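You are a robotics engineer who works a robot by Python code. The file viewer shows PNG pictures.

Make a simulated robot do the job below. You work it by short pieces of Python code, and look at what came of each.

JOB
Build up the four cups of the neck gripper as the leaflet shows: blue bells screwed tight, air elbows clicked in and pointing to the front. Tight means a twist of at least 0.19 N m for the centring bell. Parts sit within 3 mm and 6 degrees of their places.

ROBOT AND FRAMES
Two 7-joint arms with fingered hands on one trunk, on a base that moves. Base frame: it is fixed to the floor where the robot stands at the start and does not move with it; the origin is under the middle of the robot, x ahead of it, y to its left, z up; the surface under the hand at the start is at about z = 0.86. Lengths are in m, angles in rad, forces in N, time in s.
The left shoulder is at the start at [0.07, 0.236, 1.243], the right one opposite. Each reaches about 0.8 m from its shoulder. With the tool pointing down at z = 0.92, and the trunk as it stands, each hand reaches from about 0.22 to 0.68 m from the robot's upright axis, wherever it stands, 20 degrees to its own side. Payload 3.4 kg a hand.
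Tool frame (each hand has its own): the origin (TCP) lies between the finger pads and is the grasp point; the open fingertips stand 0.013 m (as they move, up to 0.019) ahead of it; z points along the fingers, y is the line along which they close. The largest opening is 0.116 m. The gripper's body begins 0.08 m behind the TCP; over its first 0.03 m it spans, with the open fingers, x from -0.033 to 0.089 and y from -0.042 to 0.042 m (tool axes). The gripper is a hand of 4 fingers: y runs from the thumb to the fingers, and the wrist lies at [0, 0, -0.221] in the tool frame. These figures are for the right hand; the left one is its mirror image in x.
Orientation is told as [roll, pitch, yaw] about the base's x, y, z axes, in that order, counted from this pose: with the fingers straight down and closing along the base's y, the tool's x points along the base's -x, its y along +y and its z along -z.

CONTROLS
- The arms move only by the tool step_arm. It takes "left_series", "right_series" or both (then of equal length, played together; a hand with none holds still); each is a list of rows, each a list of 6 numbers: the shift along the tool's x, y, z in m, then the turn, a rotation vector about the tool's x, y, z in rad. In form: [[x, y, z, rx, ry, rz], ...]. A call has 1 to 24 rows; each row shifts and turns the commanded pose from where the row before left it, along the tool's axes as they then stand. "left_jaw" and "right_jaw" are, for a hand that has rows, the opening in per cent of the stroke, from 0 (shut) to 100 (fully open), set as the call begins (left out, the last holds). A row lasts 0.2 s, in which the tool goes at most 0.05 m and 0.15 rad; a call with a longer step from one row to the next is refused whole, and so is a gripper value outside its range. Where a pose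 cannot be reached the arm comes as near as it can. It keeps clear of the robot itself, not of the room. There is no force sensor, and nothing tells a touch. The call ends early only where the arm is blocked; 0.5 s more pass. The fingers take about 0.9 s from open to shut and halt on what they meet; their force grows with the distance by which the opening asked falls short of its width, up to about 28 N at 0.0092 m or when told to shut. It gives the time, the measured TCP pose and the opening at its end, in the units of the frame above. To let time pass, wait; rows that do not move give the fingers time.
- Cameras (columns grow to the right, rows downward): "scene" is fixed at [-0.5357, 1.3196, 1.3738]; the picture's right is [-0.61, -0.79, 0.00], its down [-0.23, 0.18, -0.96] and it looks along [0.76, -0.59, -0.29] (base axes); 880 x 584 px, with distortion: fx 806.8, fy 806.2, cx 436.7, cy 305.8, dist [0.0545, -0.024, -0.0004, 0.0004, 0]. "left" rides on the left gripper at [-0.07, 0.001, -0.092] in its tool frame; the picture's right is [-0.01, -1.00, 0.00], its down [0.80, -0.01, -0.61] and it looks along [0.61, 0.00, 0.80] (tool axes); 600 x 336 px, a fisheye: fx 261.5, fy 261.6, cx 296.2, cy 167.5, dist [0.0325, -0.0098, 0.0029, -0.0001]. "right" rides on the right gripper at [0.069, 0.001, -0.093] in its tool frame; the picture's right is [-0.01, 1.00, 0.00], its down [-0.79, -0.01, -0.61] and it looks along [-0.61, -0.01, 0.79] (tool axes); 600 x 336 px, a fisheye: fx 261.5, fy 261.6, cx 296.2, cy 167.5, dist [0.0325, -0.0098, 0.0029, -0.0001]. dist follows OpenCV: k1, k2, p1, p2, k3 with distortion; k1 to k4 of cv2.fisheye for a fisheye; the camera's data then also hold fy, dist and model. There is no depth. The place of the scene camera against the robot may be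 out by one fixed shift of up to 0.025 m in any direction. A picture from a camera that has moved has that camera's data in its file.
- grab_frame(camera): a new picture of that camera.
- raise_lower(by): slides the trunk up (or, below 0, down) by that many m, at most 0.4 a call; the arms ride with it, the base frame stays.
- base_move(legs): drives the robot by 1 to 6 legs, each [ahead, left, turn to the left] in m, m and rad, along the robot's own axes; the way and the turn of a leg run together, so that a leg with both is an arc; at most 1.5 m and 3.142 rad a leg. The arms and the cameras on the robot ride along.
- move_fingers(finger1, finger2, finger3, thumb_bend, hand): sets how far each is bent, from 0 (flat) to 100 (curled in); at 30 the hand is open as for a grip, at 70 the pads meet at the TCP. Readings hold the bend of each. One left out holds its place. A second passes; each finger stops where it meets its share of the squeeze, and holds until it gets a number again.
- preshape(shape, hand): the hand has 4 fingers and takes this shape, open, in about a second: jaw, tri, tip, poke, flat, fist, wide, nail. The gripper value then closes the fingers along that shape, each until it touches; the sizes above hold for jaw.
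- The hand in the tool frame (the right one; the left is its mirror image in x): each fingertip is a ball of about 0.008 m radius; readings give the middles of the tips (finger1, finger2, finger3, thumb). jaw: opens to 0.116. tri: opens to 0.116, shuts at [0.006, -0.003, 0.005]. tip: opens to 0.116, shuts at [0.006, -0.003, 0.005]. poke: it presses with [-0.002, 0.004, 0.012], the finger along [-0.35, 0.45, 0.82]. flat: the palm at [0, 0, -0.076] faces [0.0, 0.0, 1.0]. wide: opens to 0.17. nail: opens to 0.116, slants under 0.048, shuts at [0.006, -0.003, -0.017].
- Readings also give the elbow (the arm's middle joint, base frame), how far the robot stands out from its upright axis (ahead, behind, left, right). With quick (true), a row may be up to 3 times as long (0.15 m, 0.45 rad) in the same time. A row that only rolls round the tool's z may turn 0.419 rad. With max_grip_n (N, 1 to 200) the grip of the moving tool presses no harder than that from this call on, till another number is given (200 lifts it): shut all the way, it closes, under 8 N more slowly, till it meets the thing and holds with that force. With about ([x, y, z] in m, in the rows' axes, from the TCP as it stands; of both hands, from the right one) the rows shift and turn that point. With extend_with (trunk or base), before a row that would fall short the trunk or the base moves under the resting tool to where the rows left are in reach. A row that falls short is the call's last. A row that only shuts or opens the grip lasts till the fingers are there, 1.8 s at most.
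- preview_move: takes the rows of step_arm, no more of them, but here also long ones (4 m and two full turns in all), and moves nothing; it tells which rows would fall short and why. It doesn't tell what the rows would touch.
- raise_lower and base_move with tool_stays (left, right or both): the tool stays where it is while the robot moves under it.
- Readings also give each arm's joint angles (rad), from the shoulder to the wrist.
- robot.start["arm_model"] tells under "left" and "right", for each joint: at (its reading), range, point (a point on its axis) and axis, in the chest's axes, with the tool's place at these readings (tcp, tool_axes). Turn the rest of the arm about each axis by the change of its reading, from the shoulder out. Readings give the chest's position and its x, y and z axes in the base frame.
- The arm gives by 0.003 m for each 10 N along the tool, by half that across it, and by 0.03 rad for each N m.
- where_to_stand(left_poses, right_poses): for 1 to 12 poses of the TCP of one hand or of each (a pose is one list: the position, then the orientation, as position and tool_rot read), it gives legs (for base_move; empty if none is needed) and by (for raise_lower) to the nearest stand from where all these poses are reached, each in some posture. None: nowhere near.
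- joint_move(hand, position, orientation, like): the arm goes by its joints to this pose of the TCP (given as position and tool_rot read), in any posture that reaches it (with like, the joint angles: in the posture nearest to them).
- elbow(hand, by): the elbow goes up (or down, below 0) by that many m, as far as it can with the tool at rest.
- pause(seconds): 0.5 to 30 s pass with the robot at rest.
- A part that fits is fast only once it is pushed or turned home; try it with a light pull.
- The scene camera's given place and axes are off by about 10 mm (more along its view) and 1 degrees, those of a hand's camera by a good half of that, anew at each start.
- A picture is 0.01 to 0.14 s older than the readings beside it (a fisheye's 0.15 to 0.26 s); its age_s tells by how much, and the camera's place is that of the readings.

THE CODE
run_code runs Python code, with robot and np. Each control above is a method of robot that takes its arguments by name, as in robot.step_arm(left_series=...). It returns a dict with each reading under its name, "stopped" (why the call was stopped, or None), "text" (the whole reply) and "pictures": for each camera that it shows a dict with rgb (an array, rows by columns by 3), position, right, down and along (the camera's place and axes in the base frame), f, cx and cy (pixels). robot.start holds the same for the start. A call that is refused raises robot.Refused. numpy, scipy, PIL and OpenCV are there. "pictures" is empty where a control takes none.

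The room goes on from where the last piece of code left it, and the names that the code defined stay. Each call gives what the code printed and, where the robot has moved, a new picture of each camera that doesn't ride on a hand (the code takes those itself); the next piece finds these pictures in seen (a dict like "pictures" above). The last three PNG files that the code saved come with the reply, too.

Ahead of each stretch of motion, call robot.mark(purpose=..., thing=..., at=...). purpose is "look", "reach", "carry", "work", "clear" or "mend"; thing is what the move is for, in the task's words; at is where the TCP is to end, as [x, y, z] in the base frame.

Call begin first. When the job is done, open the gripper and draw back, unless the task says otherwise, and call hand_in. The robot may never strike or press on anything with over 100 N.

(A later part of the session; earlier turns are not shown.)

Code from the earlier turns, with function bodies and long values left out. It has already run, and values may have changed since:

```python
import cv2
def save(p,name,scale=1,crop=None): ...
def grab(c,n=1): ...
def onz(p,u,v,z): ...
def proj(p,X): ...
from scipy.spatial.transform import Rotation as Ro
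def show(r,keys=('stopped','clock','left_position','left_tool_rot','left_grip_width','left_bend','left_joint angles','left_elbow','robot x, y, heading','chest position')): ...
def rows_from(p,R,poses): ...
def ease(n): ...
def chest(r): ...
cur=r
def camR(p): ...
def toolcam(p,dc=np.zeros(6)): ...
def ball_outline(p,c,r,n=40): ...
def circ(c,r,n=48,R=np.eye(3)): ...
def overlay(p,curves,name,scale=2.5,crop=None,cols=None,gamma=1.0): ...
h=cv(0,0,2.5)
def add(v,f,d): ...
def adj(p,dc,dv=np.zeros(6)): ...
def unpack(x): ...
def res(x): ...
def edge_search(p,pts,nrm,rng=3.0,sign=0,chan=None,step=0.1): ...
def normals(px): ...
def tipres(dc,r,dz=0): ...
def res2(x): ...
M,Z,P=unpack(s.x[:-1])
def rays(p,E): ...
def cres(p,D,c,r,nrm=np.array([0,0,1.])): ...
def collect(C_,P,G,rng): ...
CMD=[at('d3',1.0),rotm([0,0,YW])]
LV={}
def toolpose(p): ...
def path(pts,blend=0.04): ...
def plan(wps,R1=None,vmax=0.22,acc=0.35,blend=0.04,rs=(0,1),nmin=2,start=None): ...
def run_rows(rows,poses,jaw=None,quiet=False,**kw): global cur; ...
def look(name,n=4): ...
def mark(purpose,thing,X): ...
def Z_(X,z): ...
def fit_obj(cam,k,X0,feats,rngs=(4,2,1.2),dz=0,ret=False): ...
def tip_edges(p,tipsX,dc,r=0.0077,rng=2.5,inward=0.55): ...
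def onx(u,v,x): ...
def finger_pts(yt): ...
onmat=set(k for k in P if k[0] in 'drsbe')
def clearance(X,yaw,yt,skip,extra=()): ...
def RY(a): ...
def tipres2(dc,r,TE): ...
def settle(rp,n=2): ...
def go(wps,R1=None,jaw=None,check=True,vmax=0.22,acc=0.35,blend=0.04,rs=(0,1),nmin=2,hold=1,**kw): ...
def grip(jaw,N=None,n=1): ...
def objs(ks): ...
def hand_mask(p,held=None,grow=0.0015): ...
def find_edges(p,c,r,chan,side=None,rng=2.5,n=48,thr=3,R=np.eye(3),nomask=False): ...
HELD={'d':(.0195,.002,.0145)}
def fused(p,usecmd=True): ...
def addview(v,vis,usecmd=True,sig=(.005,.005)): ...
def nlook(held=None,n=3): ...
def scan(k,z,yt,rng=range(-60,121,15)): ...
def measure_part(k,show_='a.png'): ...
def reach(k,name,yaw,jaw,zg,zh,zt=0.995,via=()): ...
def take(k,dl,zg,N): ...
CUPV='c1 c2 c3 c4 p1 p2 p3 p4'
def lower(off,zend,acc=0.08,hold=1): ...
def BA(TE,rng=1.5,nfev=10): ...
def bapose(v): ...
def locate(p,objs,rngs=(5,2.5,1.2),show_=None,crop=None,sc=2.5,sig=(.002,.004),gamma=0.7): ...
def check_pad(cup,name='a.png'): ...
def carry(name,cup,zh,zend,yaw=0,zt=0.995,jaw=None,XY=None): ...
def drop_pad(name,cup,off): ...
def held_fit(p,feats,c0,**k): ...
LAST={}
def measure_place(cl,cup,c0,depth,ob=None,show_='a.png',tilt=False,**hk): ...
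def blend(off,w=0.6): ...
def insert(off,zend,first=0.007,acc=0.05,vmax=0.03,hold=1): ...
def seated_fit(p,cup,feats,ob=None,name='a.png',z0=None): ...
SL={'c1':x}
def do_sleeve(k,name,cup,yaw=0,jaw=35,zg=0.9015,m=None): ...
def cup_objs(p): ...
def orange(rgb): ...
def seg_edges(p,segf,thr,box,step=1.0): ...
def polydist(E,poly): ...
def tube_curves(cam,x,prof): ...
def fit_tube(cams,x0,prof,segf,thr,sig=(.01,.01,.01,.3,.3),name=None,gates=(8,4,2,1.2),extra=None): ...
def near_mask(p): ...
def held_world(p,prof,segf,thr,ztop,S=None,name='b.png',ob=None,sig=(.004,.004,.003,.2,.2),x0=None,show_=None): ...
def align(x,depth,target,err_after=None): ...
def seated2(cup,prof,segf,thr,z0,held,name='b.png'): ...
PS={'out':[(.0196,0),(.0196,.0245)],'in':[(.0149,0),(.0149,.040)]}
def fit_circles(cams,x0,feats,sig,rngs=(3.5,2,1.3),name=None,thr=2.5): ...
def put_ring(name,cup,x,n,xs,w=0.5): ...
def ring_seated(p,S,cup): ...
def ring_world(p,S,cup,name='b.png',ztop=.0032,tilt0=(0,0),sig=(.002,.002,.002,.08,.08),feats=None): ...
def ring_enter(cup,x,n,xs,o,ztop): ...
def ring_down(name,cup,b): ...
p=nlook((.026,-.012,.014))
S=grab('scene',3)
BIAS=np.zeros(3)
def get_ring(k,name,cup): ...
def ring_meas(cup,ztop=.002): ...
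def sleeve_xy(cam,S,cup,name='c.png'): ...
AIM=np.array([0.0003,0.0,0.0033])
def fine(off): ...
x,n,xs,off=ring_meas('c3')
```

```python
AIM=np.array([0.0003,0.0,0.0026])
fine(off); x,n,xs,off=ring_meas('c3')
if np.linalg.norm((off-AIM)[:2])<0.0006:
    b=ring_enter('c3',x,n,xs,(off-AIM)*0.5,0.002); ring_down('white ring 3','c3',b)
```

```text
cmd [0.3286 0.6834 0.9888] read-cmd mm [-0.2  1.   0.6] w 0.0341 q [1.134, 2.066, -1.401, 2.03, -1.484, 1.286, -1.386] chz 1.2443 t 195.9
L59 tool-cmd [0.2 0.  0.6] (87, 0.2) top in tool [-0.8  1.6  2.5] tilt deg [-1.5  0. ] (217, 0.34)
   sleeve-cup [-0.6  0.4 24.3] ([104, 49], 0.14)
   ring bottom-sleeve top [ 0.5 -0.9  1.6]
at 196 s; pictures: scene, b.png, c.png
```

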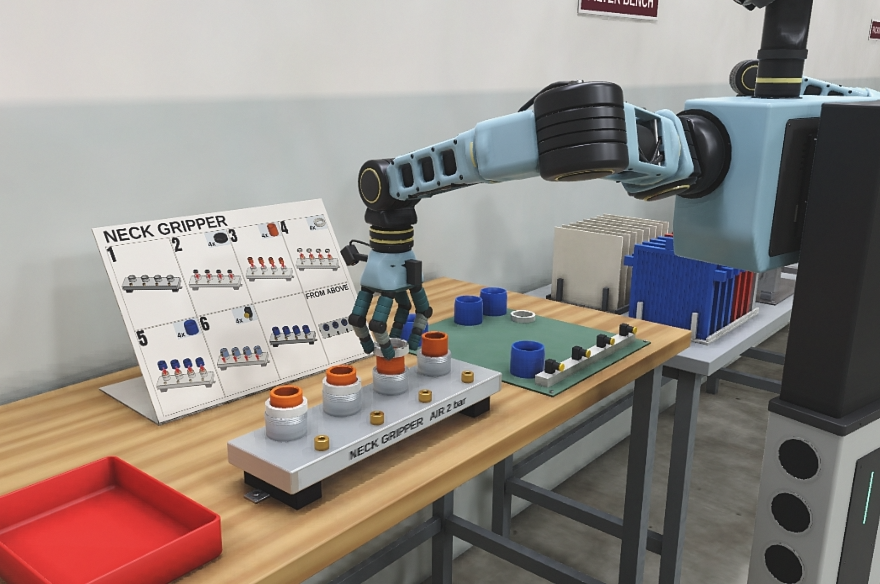

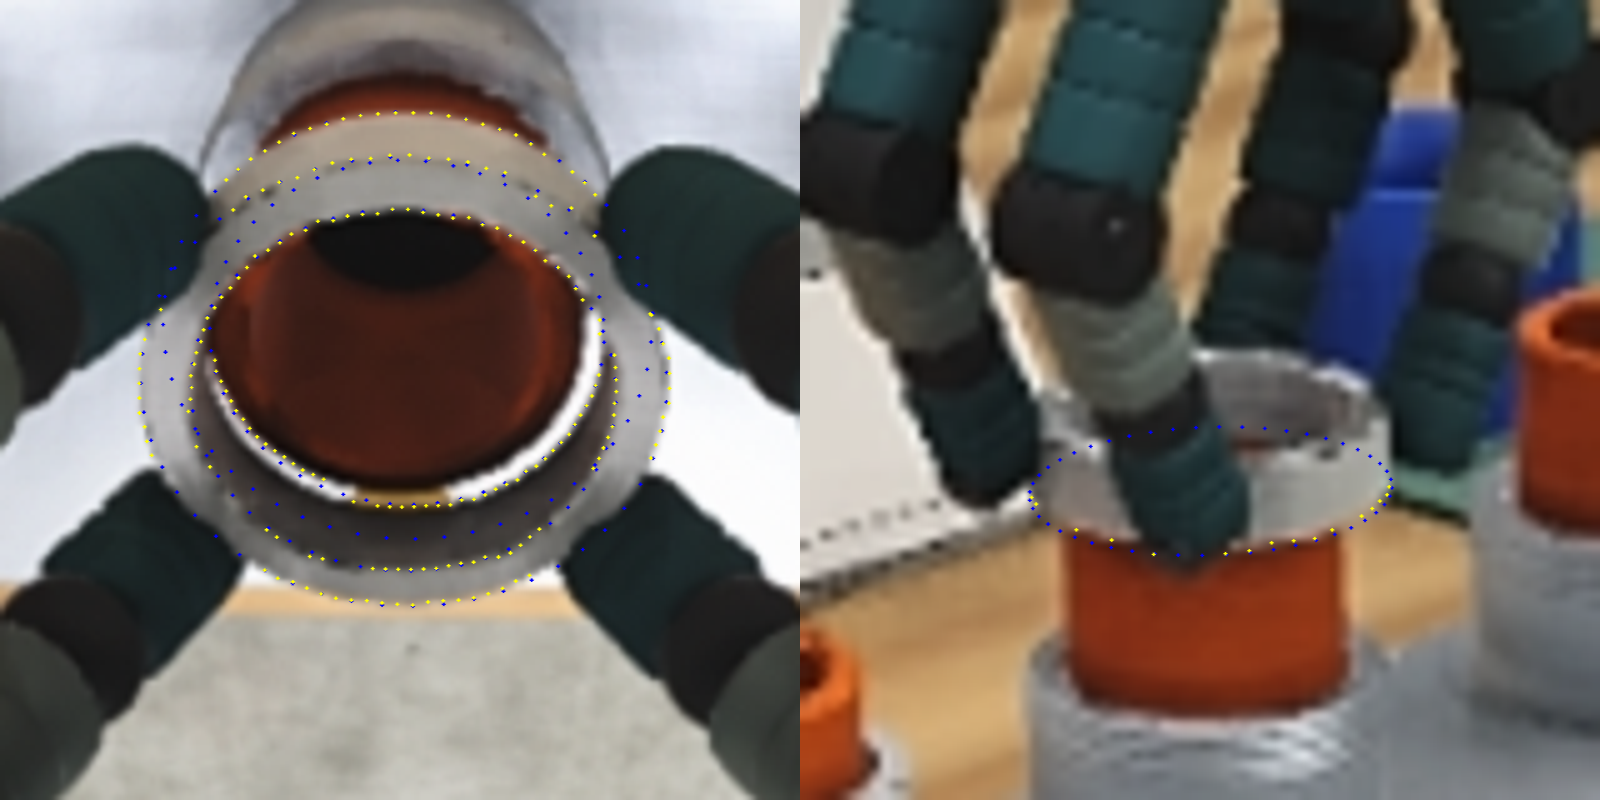

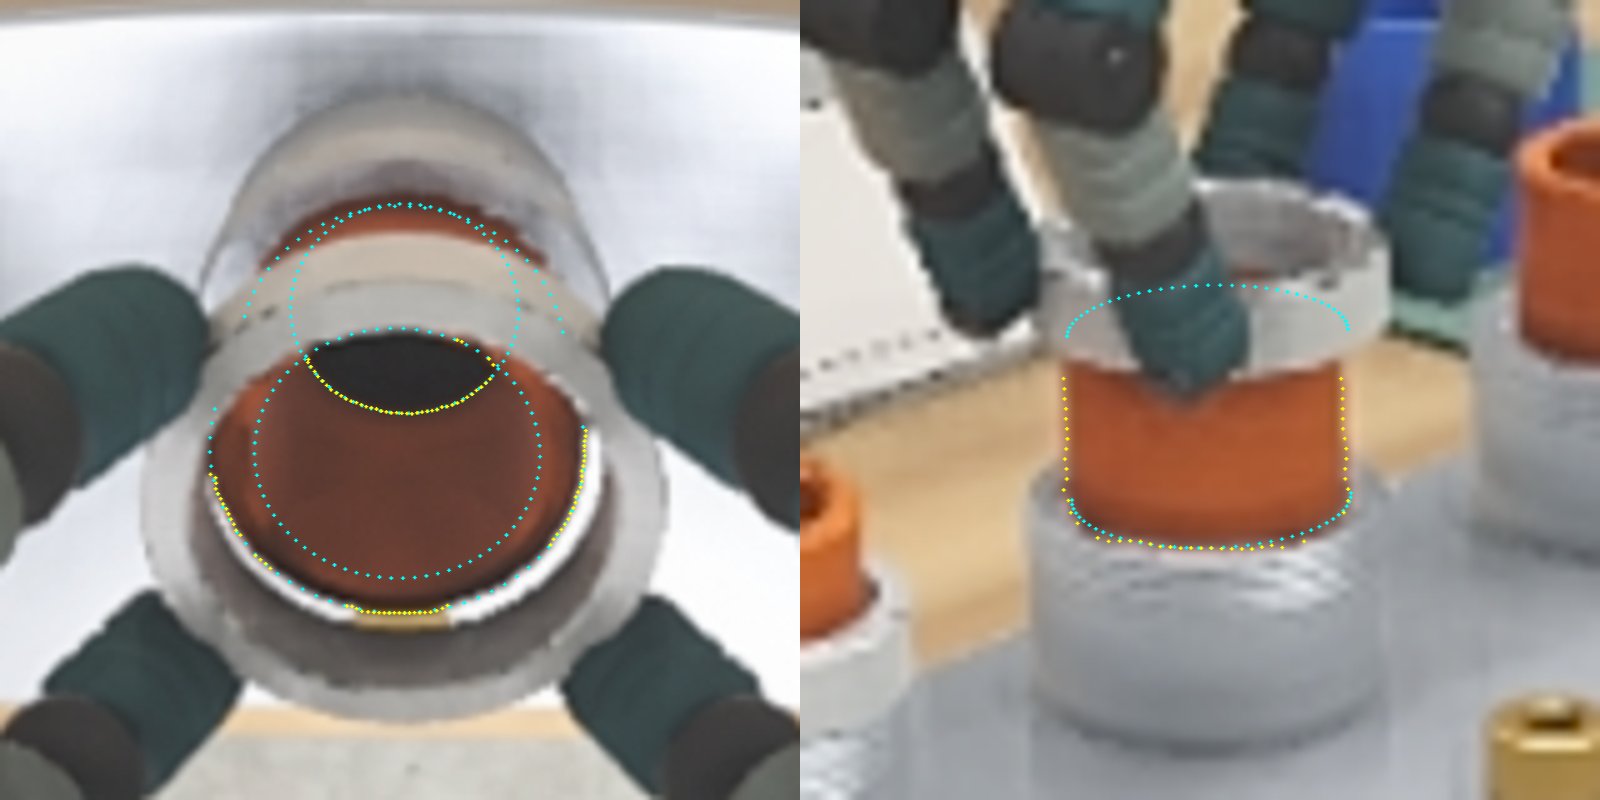

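```python
go([CMD[0]+[0,0,0.0022]],nmin=2,hold=2); x,n,xs,off=ring_meas('c3')
```

```text
cmd [0.3286 0.6834 0.991 ] read-cmd mm [-0.1  0.1 -0.7] w 0.0341 q [1.136, 2.068, -1.396, 2.032, -1.482, 1.292, -1.386] chz 1.2443 t 196.8
L60 tool-cmd [ 0.4 -0.3 -0.3] (90, 0.18) top in tool [-1.1  1.6  1.9] tilt deg [-0.3  0.7] (222, 0.26)
   sleeve-cup [-0.5 -0.3 24.2] ([99, 53], 0.15)
   ring bottom-sleeve top [ 0.6 -0.1  3.7]
at 197 s; pictures: scene, b.png, c.png
```

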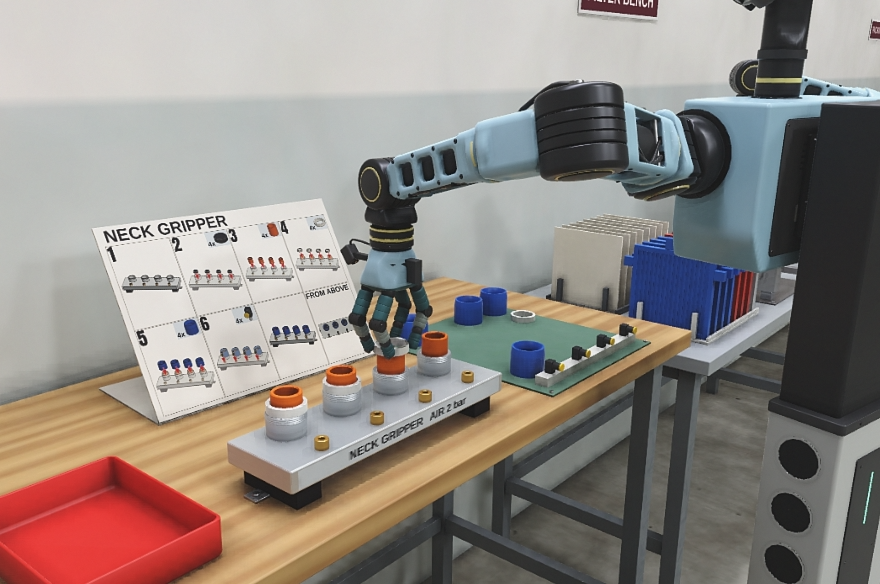

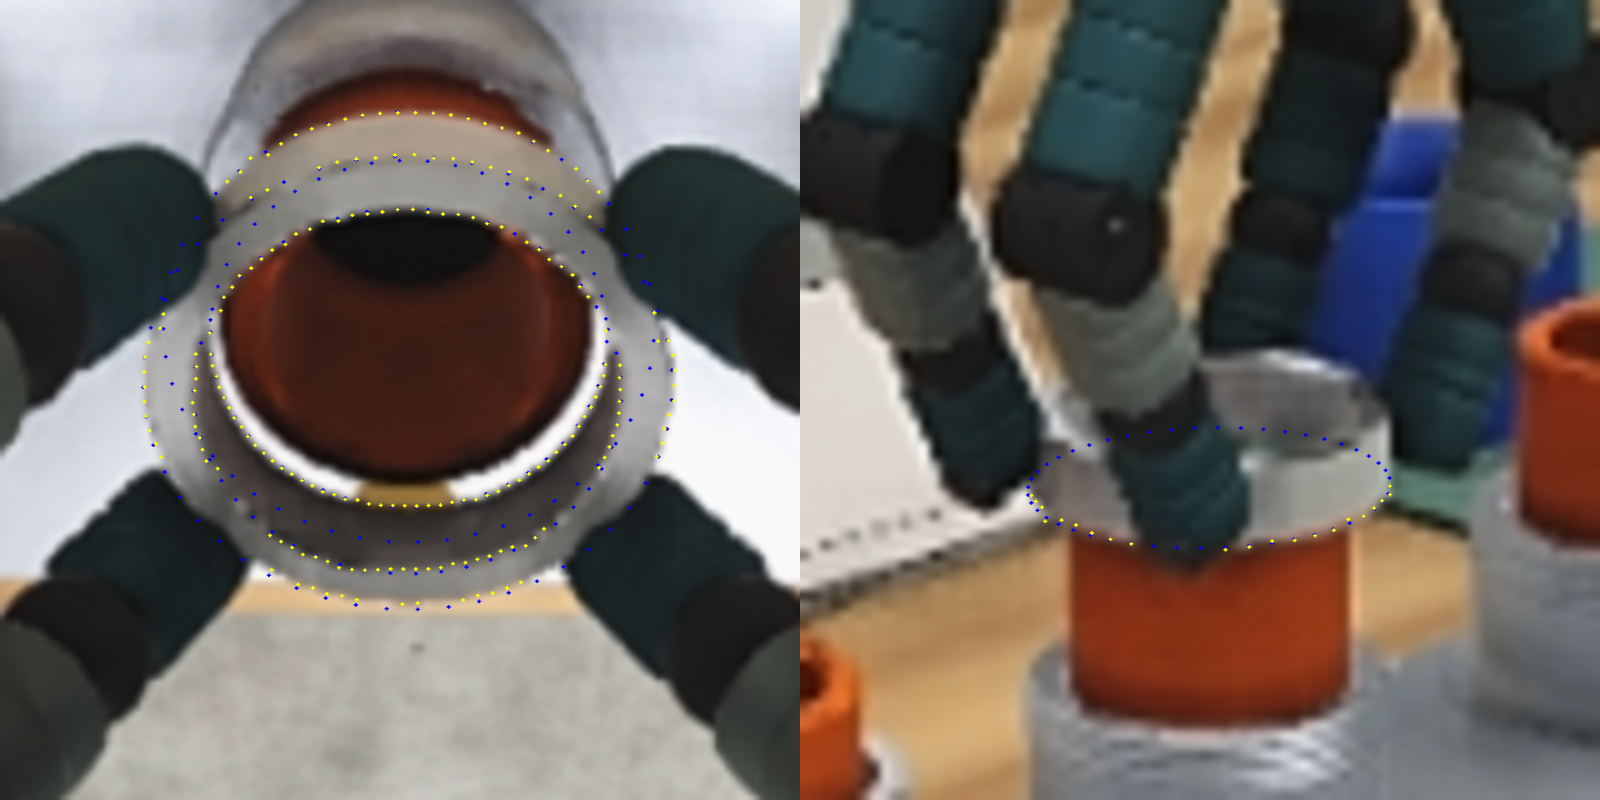

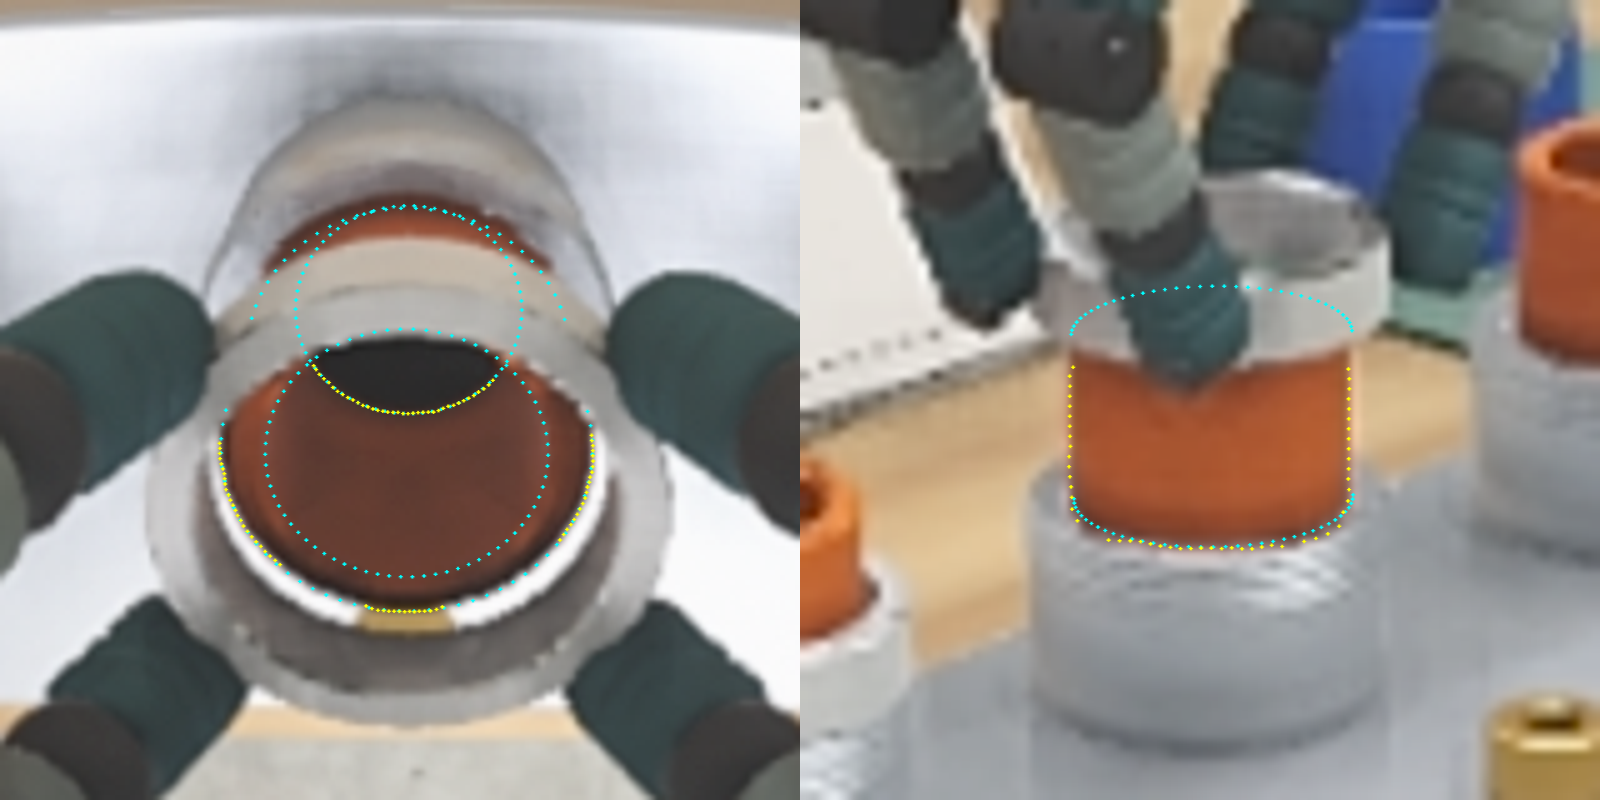

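```python
def ring_enter(cup,x,n,xs,o,ztop):
    h0=(x[:3]-n*.0117-xs[:3])[2]
    insert(o,CMD[0][2]-h0-0.003,first=0.001,vmax=0.015,hold=1)
    p=nlook(HELD['r']); S=grab('scene',2); x2,n2=ring_world(p,S,cup,ztop=ztop); b=x2[:3]-n2*.0117
    print('   ring bottom-cup',((b-P[cup])*1e3).round(1))
    assert b[2]<xs[2]-0.001 and np.abs(x2[3:]).max()<0.05
    return b
b=ring_enter('c3',x,n,xs,np.array([0.0002,-0.0001,0]),0.002); ring_down('white ring 3','c3',b)
```

```text
cmd [0.3284 0.6835 0.9843] read-cmd mm [0.3 0.6 0.3] w 0.0341 q [1.129, 2.063, -1.41, 2.032, -1.489, 1.272, -1.384] chz 1.2443 t 197.9
L61 tool-cmd [ 0.  -0.5  0.6] (91, 0.19) top in tool [-0.9  1.5  2.6] tilt deg [0.7 0.1] (190, 0.3)
   ring bottom-cup [-0.5 -0.4 21.4]
cmd [0.3288 0.6838 0.9632] read-cmd mm [-0.3  1.2  0.6] w 0.0341 q [1.105, 2.037, -1.456, 2.012, -1.513, 1.208, -1.379] chz 1.2443 t 200.0
cmd [0.3288 0.6838 0.9632] read-cmd mm [-0.4  1.3  0.5] w 0.0533 q [1.105, 2.037, -1.457, 2.012, -1.513, 1.208, -1.379] chz 1.2443 t 201.1
  tips [[-0.0185, 0.0349, 0.0036], [0.0186, 0.0348, 0.0057], [0.0198, -0.035, 0.0049], [-0.0192, -0.035, 0.0049]] [51.0, 52.0, 52.0, 52.0]
   ring off [-0.   1.6] top 0.9656 (80, 0.22) tool-cmd [-0.1  1.7  3.8]
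at 201 s; pictures: scene, b.png, a.png, c.png
```

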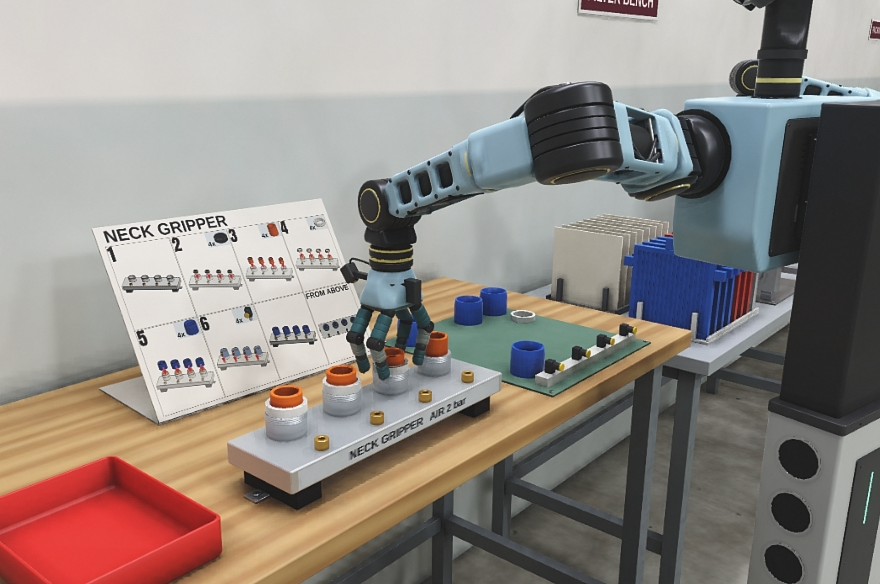

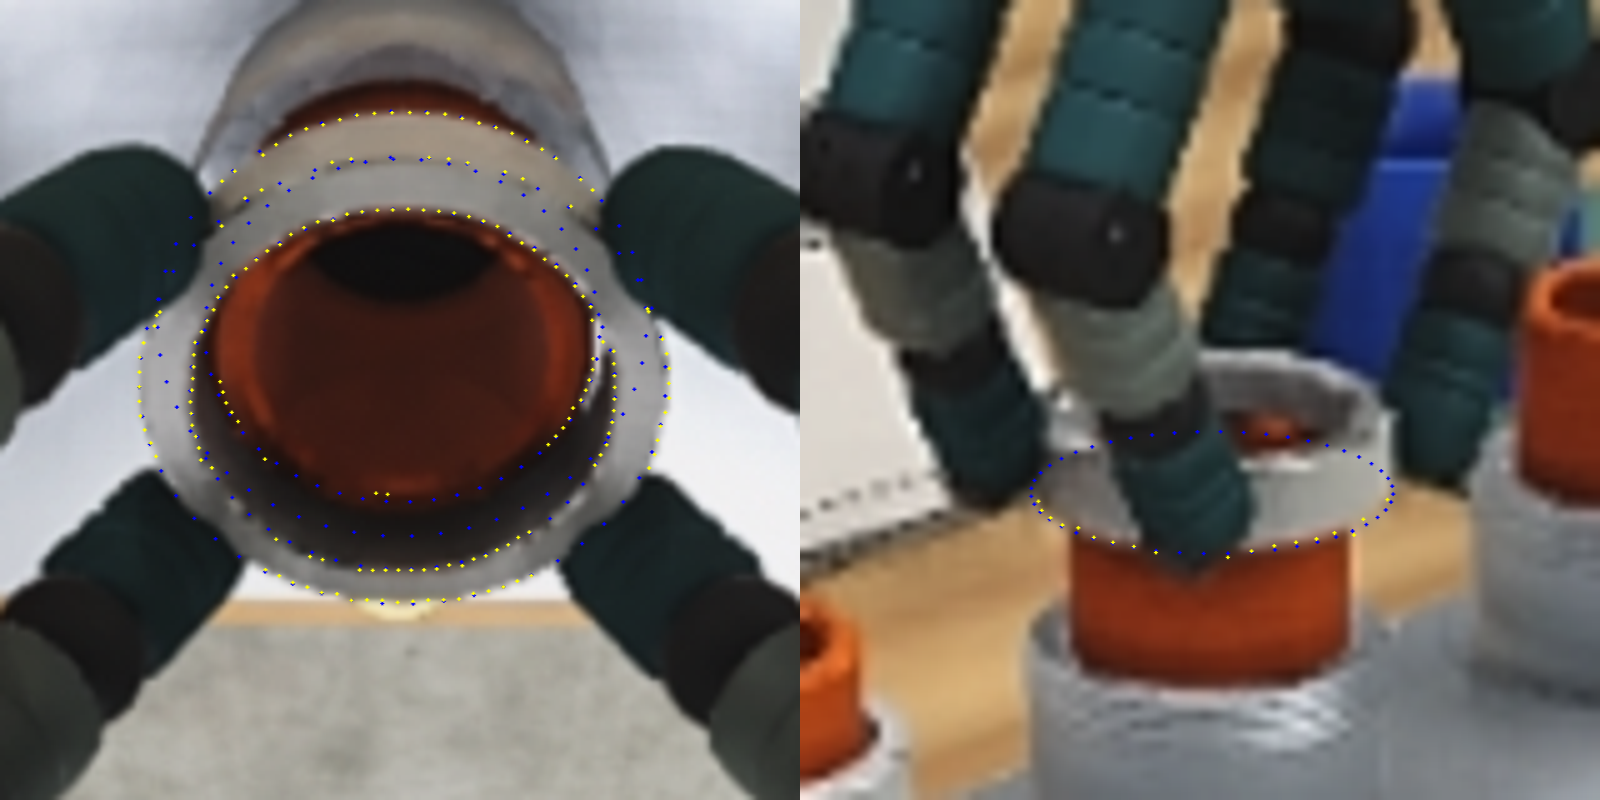

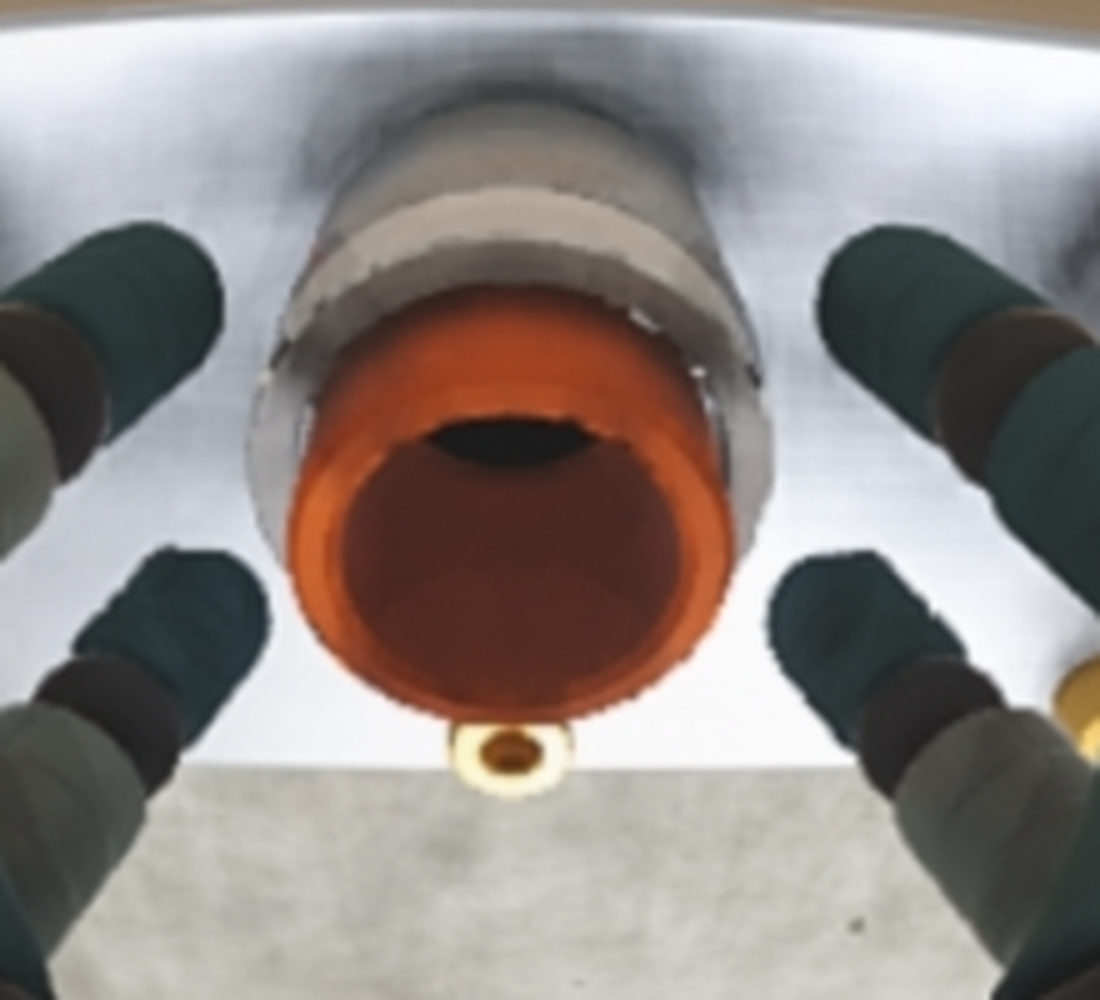

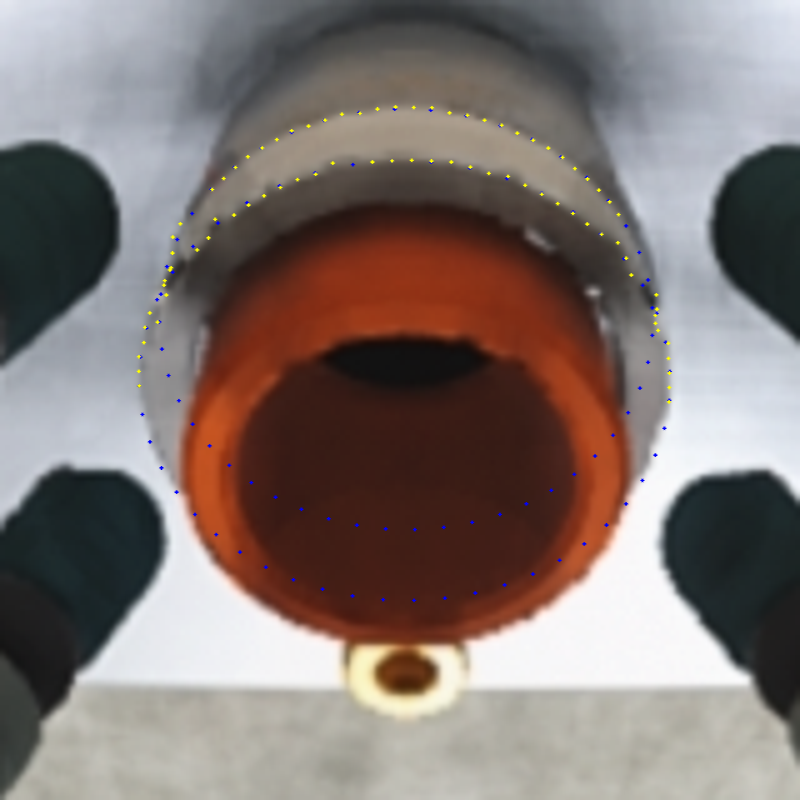

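```python
cb=np.mean([P[k] for k in ['c1','c2','c3','c4']],0); cb[2]=0; VB=P['c1']-P['c4']; VB[2]=0; VB/=np.linalg.norm(VB); UB=np.array([VB[1],-VB[0],0]); print(np.degrees(np.arctan2(UB[1],UB[0])))
def bar(u,v,z): return cb+np.outer(np.atleast_1d(u)+0*np.atleast_1d(v),UB)+np.outer(np.atleast_1d(v)+0*np.atleast_1d(u),VB)+[0,0,z]
def tobar(X): return np.array([(X-cb)@UB,(X-cb)@VB,X[2]])
_,_,cam,_=locate(fused(LV['L13']),objs(CUPV),sig=(.0012,.003))
for px in [(243,156),(1384,206),(1283,442),(740,103)]: print(tobar(onz(cam,*h(*px),.9198)))
for k in P:
    if k[0] in 'cp': print(k,tobar(P[k]))
save(LV['L13'],'a.png',5,(80,20,380,200))
```

```text
12.245510974038528
[0.0361 0.2015 0.9198]
[ 0.036  -0.2007  0.9198]
[-0.0796 -0.2032  0.9198]
[0.0367 0.0451 0.9198]
c1 [-0.      0.1418  0.9493]
c2 [0.     0.0472 0.9493]
c3 [-0.     -0.0473  0.9493]
c4 [-0.     -0.1417  0.9493]
p1 [-0.0641  0.142   0.9332]
p2 [-0.0641  0.0475  0.9332]
p3 [-0.064  -0.0468  0.9332]
p4 [-0.0639 -0.1414  0.9332]
at 201 s; pictures: a.png
```

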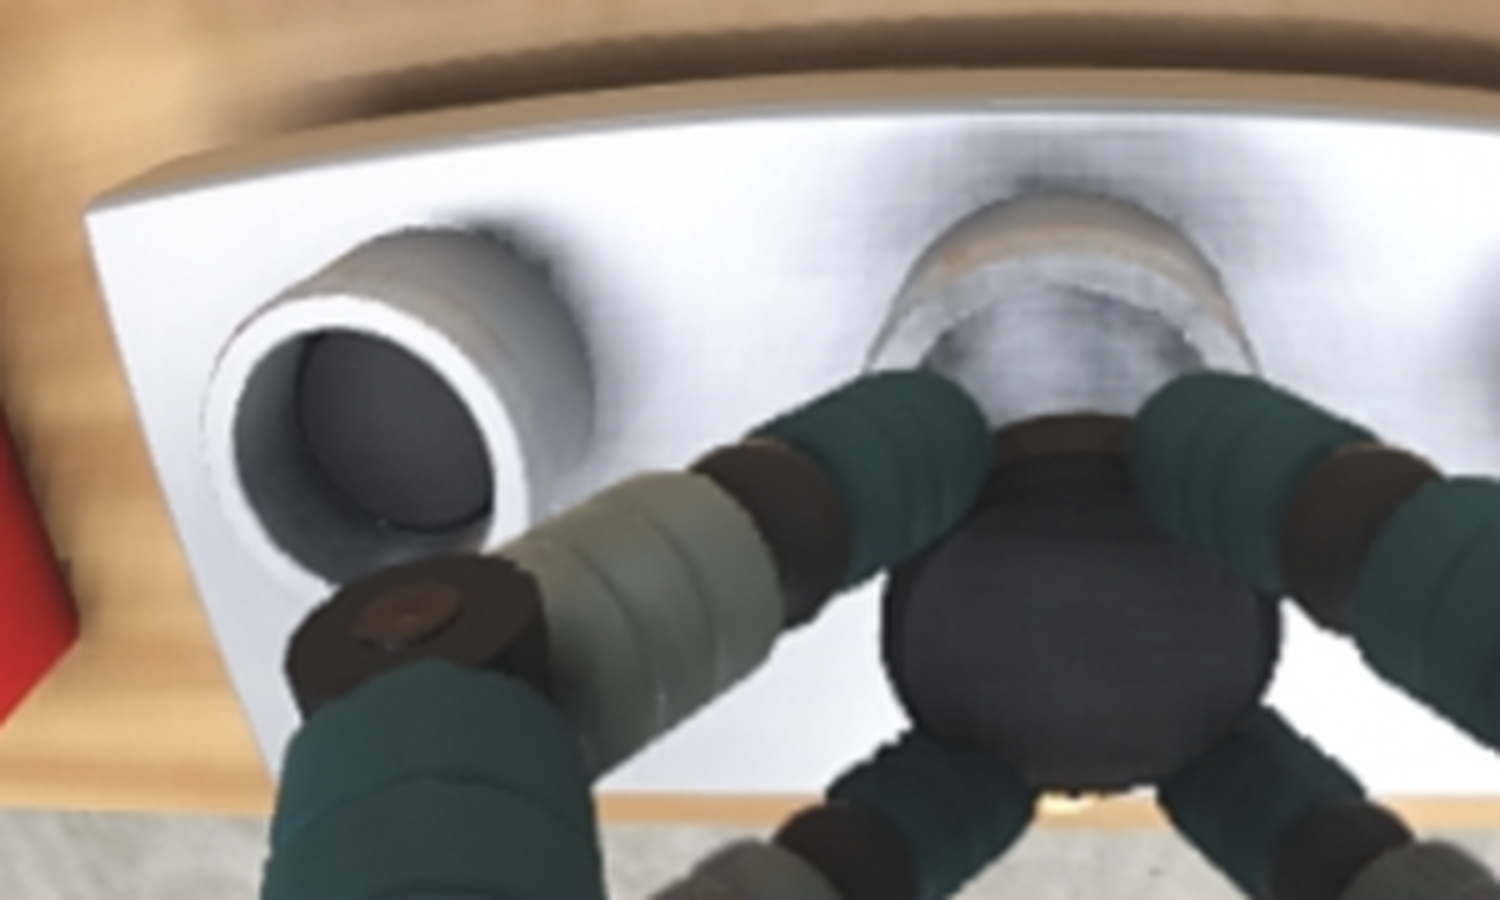

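```python
import inspect
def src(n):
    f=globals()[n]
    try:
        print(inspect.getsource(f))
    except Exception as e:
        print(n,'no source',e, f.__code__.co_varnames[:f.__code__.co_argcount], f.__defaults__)
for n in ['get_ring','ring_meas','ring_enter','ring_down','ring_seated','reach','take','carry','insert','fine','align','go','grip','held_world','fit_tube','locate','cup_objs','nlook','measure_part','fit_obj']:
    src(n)
print(CMD)
print(onmat)
print(P)
```

```text
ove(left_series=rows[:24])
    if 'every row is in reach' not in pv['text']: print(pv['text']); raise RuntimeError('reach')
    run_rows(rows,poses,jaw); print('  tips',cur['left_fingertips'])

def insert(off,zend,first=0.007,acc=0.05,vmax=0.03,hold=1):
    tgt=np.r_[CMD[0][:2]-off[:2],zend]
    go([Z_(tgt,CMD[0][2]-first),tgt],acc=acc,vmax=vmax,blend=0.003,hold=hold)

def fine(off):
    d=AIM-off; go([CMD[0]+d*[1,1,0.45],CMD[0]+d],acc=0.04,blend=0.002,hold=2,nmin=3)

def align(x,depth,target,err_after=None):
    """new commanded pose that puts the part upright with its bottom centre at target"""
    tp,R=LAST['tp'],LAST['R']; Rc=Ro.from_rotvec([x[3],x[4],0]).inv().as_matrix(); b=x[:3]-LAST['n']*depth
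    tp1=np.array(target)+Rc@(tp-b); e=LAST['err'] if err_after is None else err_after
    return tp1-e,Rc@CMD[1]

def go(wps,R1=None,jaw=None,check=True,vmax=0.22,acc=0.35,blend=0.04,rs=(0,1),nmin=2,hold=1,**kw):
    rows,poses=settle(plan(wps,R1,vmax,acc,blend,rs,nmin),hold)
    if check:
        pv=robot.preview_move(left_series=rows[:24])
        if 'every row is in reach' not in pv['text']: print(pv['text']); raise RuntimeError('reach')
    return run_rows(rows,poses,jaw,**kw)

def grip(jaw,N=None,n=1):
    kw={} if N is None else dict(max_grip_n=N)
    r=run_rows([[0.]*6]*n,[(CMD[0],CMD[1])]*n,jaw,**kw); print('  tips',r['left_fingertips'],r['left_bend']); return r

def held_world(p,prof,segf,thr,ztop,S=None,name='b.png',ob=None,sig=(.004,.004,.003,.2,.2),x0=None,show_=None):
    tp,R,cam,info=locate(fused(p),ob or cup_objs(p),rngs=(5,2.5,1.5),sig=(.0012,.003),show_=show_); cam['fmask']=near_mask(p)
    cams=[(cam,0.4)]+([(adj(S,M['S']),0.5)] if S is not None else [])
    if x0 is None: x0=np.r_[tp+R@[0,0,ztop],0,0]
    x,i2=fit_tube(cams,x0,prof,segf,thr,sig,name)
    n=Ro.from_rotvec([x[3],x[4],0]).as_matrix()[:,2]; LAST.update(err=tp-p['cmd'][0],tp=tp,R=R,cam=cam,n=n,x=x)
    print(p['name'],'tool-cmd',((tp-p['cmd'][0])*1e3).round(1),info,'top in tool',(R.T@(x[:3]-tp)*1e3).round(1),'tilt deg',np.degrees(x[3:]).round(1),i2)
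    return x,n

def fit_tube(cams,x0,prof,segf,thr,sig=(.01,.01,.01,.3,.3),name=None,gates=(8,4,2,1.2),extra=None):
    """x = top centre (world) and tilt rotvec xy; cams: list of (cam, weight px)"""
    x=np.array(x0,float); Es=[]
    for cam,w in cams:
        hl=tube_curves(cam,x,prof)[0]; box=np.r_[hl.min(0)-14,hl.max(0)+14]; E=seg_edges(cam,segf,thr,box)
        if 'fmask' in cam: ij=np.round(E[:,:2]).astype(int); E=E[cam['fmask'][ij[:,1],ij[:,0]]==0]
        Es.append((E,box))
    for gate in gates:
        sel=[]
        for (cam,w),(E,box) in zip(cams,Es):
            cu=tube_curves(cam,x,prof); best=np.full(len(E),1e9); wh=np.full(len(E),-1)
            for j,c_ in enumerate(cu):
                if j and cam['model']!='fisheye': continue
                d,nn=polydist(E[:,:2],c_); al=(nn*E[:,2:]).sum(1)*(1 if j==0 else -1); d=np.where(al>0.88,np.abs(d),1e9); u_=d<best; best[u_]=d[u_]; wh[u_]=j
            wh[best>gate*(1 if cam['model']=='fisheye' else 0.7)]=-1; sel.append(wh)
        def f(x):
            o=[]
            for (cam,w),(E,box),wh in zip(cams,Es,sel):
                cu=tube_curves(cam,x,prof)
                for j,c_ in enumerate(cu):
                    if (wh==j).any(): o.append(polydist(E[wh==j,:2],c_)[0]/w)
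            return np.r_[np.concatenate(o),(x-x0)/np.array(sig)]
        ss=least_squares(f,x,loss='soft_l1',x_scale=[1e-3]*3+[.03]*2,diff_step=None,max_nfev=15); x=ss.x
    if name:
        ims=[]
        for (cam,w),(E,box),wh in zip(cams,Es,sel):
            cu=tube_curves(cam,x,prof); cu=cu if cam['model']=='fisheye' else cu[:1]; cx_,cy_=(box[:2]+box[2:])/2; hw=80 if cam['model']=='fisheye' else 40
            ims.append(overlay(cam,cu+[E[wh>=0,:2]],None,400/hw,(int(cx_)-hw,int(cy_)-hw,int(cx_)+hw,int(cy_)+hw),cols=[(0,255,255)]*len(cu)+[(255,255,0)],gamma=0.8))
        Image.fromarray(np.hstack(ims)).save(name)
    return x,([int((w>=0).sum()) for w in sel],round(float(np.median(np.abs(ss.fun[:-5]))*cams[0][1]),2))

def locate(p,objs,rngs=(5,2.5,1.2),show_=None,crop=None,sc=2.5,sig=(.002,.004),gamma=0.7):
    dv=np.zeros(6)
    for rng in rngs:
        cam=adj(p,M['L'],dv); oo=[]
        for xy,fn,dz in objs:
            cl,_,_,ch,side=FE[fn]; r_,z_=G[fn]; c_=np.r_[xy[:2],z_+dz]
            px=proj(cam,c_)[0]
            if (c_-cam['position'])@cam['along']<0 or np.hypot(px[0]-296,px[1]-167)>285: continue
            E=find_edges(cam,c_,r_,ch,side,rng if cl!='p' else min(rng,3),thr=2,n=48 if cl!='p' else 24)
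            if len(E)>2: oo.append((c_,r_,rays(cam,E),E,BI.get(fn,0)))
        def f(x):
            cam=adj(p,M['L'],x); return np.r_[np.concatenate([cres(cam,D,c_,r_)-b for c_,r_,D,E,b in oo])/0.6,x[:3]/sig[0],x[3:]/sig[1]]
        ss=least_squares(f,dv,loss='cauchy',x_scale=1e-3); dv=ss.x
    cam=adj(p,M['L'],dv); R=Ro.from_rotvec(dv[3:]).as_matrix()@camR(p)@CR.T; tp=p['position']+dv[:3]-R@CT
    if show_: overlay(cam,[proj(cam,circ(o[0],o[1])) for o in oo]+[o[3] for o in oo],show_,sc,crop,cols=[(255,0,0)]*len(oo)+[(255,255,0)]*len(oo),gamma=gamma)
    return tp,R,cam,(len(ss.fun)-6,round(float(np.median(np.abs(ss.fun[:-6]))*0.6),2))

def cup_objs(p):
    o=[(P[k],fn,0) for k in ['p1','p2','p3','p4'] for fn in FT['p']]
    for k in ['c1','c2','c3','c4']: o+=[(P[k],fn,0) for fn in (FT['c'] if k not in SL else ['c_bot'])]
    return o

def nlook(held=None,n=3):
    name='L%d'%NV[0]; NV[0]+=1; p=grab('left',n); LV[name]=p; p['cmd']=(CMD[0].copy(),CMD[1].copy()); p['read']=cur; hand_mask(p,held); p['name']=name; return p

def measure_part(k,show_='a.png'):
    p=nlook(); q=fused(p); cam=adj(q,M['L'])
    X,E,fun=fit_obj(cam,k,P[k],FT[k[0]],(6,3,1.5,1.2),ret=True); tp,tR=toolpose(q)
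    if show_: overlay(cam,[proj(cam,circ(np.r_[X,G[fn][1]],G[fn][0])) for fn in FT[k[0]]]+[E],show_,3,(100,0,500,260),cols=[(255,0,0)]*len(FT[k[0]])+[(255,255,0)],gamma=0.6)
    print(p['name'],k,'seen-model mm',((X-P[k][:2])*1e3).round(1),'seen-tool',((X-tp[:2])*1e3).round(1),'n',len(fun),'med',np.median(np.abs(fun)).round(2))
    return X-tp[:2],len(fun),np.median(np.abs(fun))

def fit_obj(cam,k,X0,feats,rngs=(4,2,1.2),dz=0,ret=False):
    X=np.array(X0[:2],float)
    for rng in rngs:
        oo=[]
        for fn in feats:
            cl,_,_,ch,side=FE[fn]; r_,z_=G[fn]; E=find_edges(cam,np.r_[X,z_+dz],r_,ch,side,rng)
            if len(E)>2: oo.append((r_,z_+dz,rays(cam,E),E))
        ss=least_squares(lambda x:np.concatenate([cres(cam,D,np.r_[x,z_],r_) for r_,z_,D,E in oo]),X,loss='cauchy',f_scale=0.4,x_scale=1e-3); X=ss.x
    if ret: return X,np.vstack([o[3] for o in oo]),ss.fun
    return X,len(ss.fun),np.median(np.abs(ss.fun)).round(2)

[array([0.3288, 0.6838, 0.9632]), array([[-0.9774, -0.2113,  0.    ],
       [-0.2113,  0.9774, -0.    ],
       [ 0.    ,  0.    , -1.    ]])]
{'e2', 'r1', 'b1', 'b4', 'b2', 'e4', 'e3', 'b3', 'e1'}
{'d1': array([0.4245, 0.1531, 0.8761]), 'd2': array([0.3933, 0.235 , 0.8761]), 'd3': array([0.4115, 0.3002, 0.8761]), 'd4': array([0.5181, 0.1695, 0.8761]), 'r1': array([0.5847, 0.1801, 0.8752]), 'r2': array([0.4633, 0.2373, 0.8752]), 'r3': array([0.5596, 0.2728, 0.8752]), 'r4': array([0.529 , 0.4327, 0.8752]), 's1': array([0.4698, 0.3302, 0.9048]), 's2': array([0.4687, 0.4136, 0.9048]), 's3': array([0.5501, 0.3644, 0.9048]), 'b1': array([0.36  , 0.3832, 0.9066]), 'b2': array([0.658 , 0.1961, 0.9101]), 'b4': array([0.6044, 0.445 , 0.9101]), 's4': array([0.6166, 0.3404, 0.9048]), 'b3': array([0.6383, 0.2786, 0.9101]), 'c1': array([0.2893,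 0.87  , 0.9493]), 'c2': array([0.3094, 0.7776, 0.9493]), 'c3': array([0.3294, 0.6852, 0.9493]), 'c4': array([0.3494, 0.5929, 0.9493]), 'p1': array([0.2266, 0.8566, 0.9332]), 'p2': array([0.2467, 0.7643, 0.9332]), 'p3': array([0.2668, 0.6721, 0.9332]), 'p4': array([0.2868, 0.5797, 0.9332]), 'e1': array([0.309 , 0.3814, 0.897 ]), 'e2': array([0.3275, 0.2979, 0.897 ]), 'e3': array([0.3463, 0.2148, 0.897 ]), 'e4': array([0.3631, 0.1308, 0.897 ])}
at 201 s; pictures: none, as the robot has not moved
```

```python
x,n,xs,off=get_ring('r1','white ring 4','c4')
```

```text
cmd [0.5847 0.1801 0.925 ] read-cmd mm [-0.  -2.6  0.8] w 0.0534 q [1.251, 0.197, -1.395, 1.21, -1.906, 1.56, -0.368] chz 1.2414 t 205.2
L63 r1 seen-model mm [0.3 1. ] seen-tool [0.5 2.4] n 95 med 0.2
cmd [0.5851 0.182  0.8773] read-cmd mm [1.9 2.7 0.3] w 0.0534 q [1.187, 0.18, -1.438, 1.134, -1.943, 1.466, -0.407] chz 1.2414 t 207.6
cmd [0.5851 0.182  0.8773] read-cmd mm [1.9 2.5 0.2] w 0.0338 q [1.187, 0.18, -1.438, 1.134, -1.943, 1.466, -0.407] chz 1.2414 t 209.0
  tips [[-0.0186, 0.0248, 0.0042], [0.0188, 0.0252, 0.0048], [0.0189, -0.0245, 0.0043], [-0.0188, -0.0242, 0.0041]] [59.0, 58.0, 59.0, 58.0]
cmd [0.3493 0.5917 0.9945] read-cmd mm [-1.   0.7  0.4] w 0.0339 q [1.077, 1.995, -1.278, 2.274, -1.525, 1.321, -1.052] chz 1.2417 t 213.6
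  tips [[-0.0188, 0.0243, 0.0044], [0.0193, 0.024, 0.0051], [0.0189, -0.0245, 0.0043], [-0.0188, -0.0242, 0.0041]]
L64 tool-cmd [-1.2  1.2  1.7] (125, 0.18) top in tool [-0.2 -0.2  2.3] tilt deg [-0.4  1.9] (220, 0.32)
   sleeve-cup [-0.7 -1.3 24.1] ([120, 59], 0.18)
   ring bottom-sleeve top [-0.8  1.1  8.8]
at 214 s; pictures: scene, a.png, b.png, c.png
```

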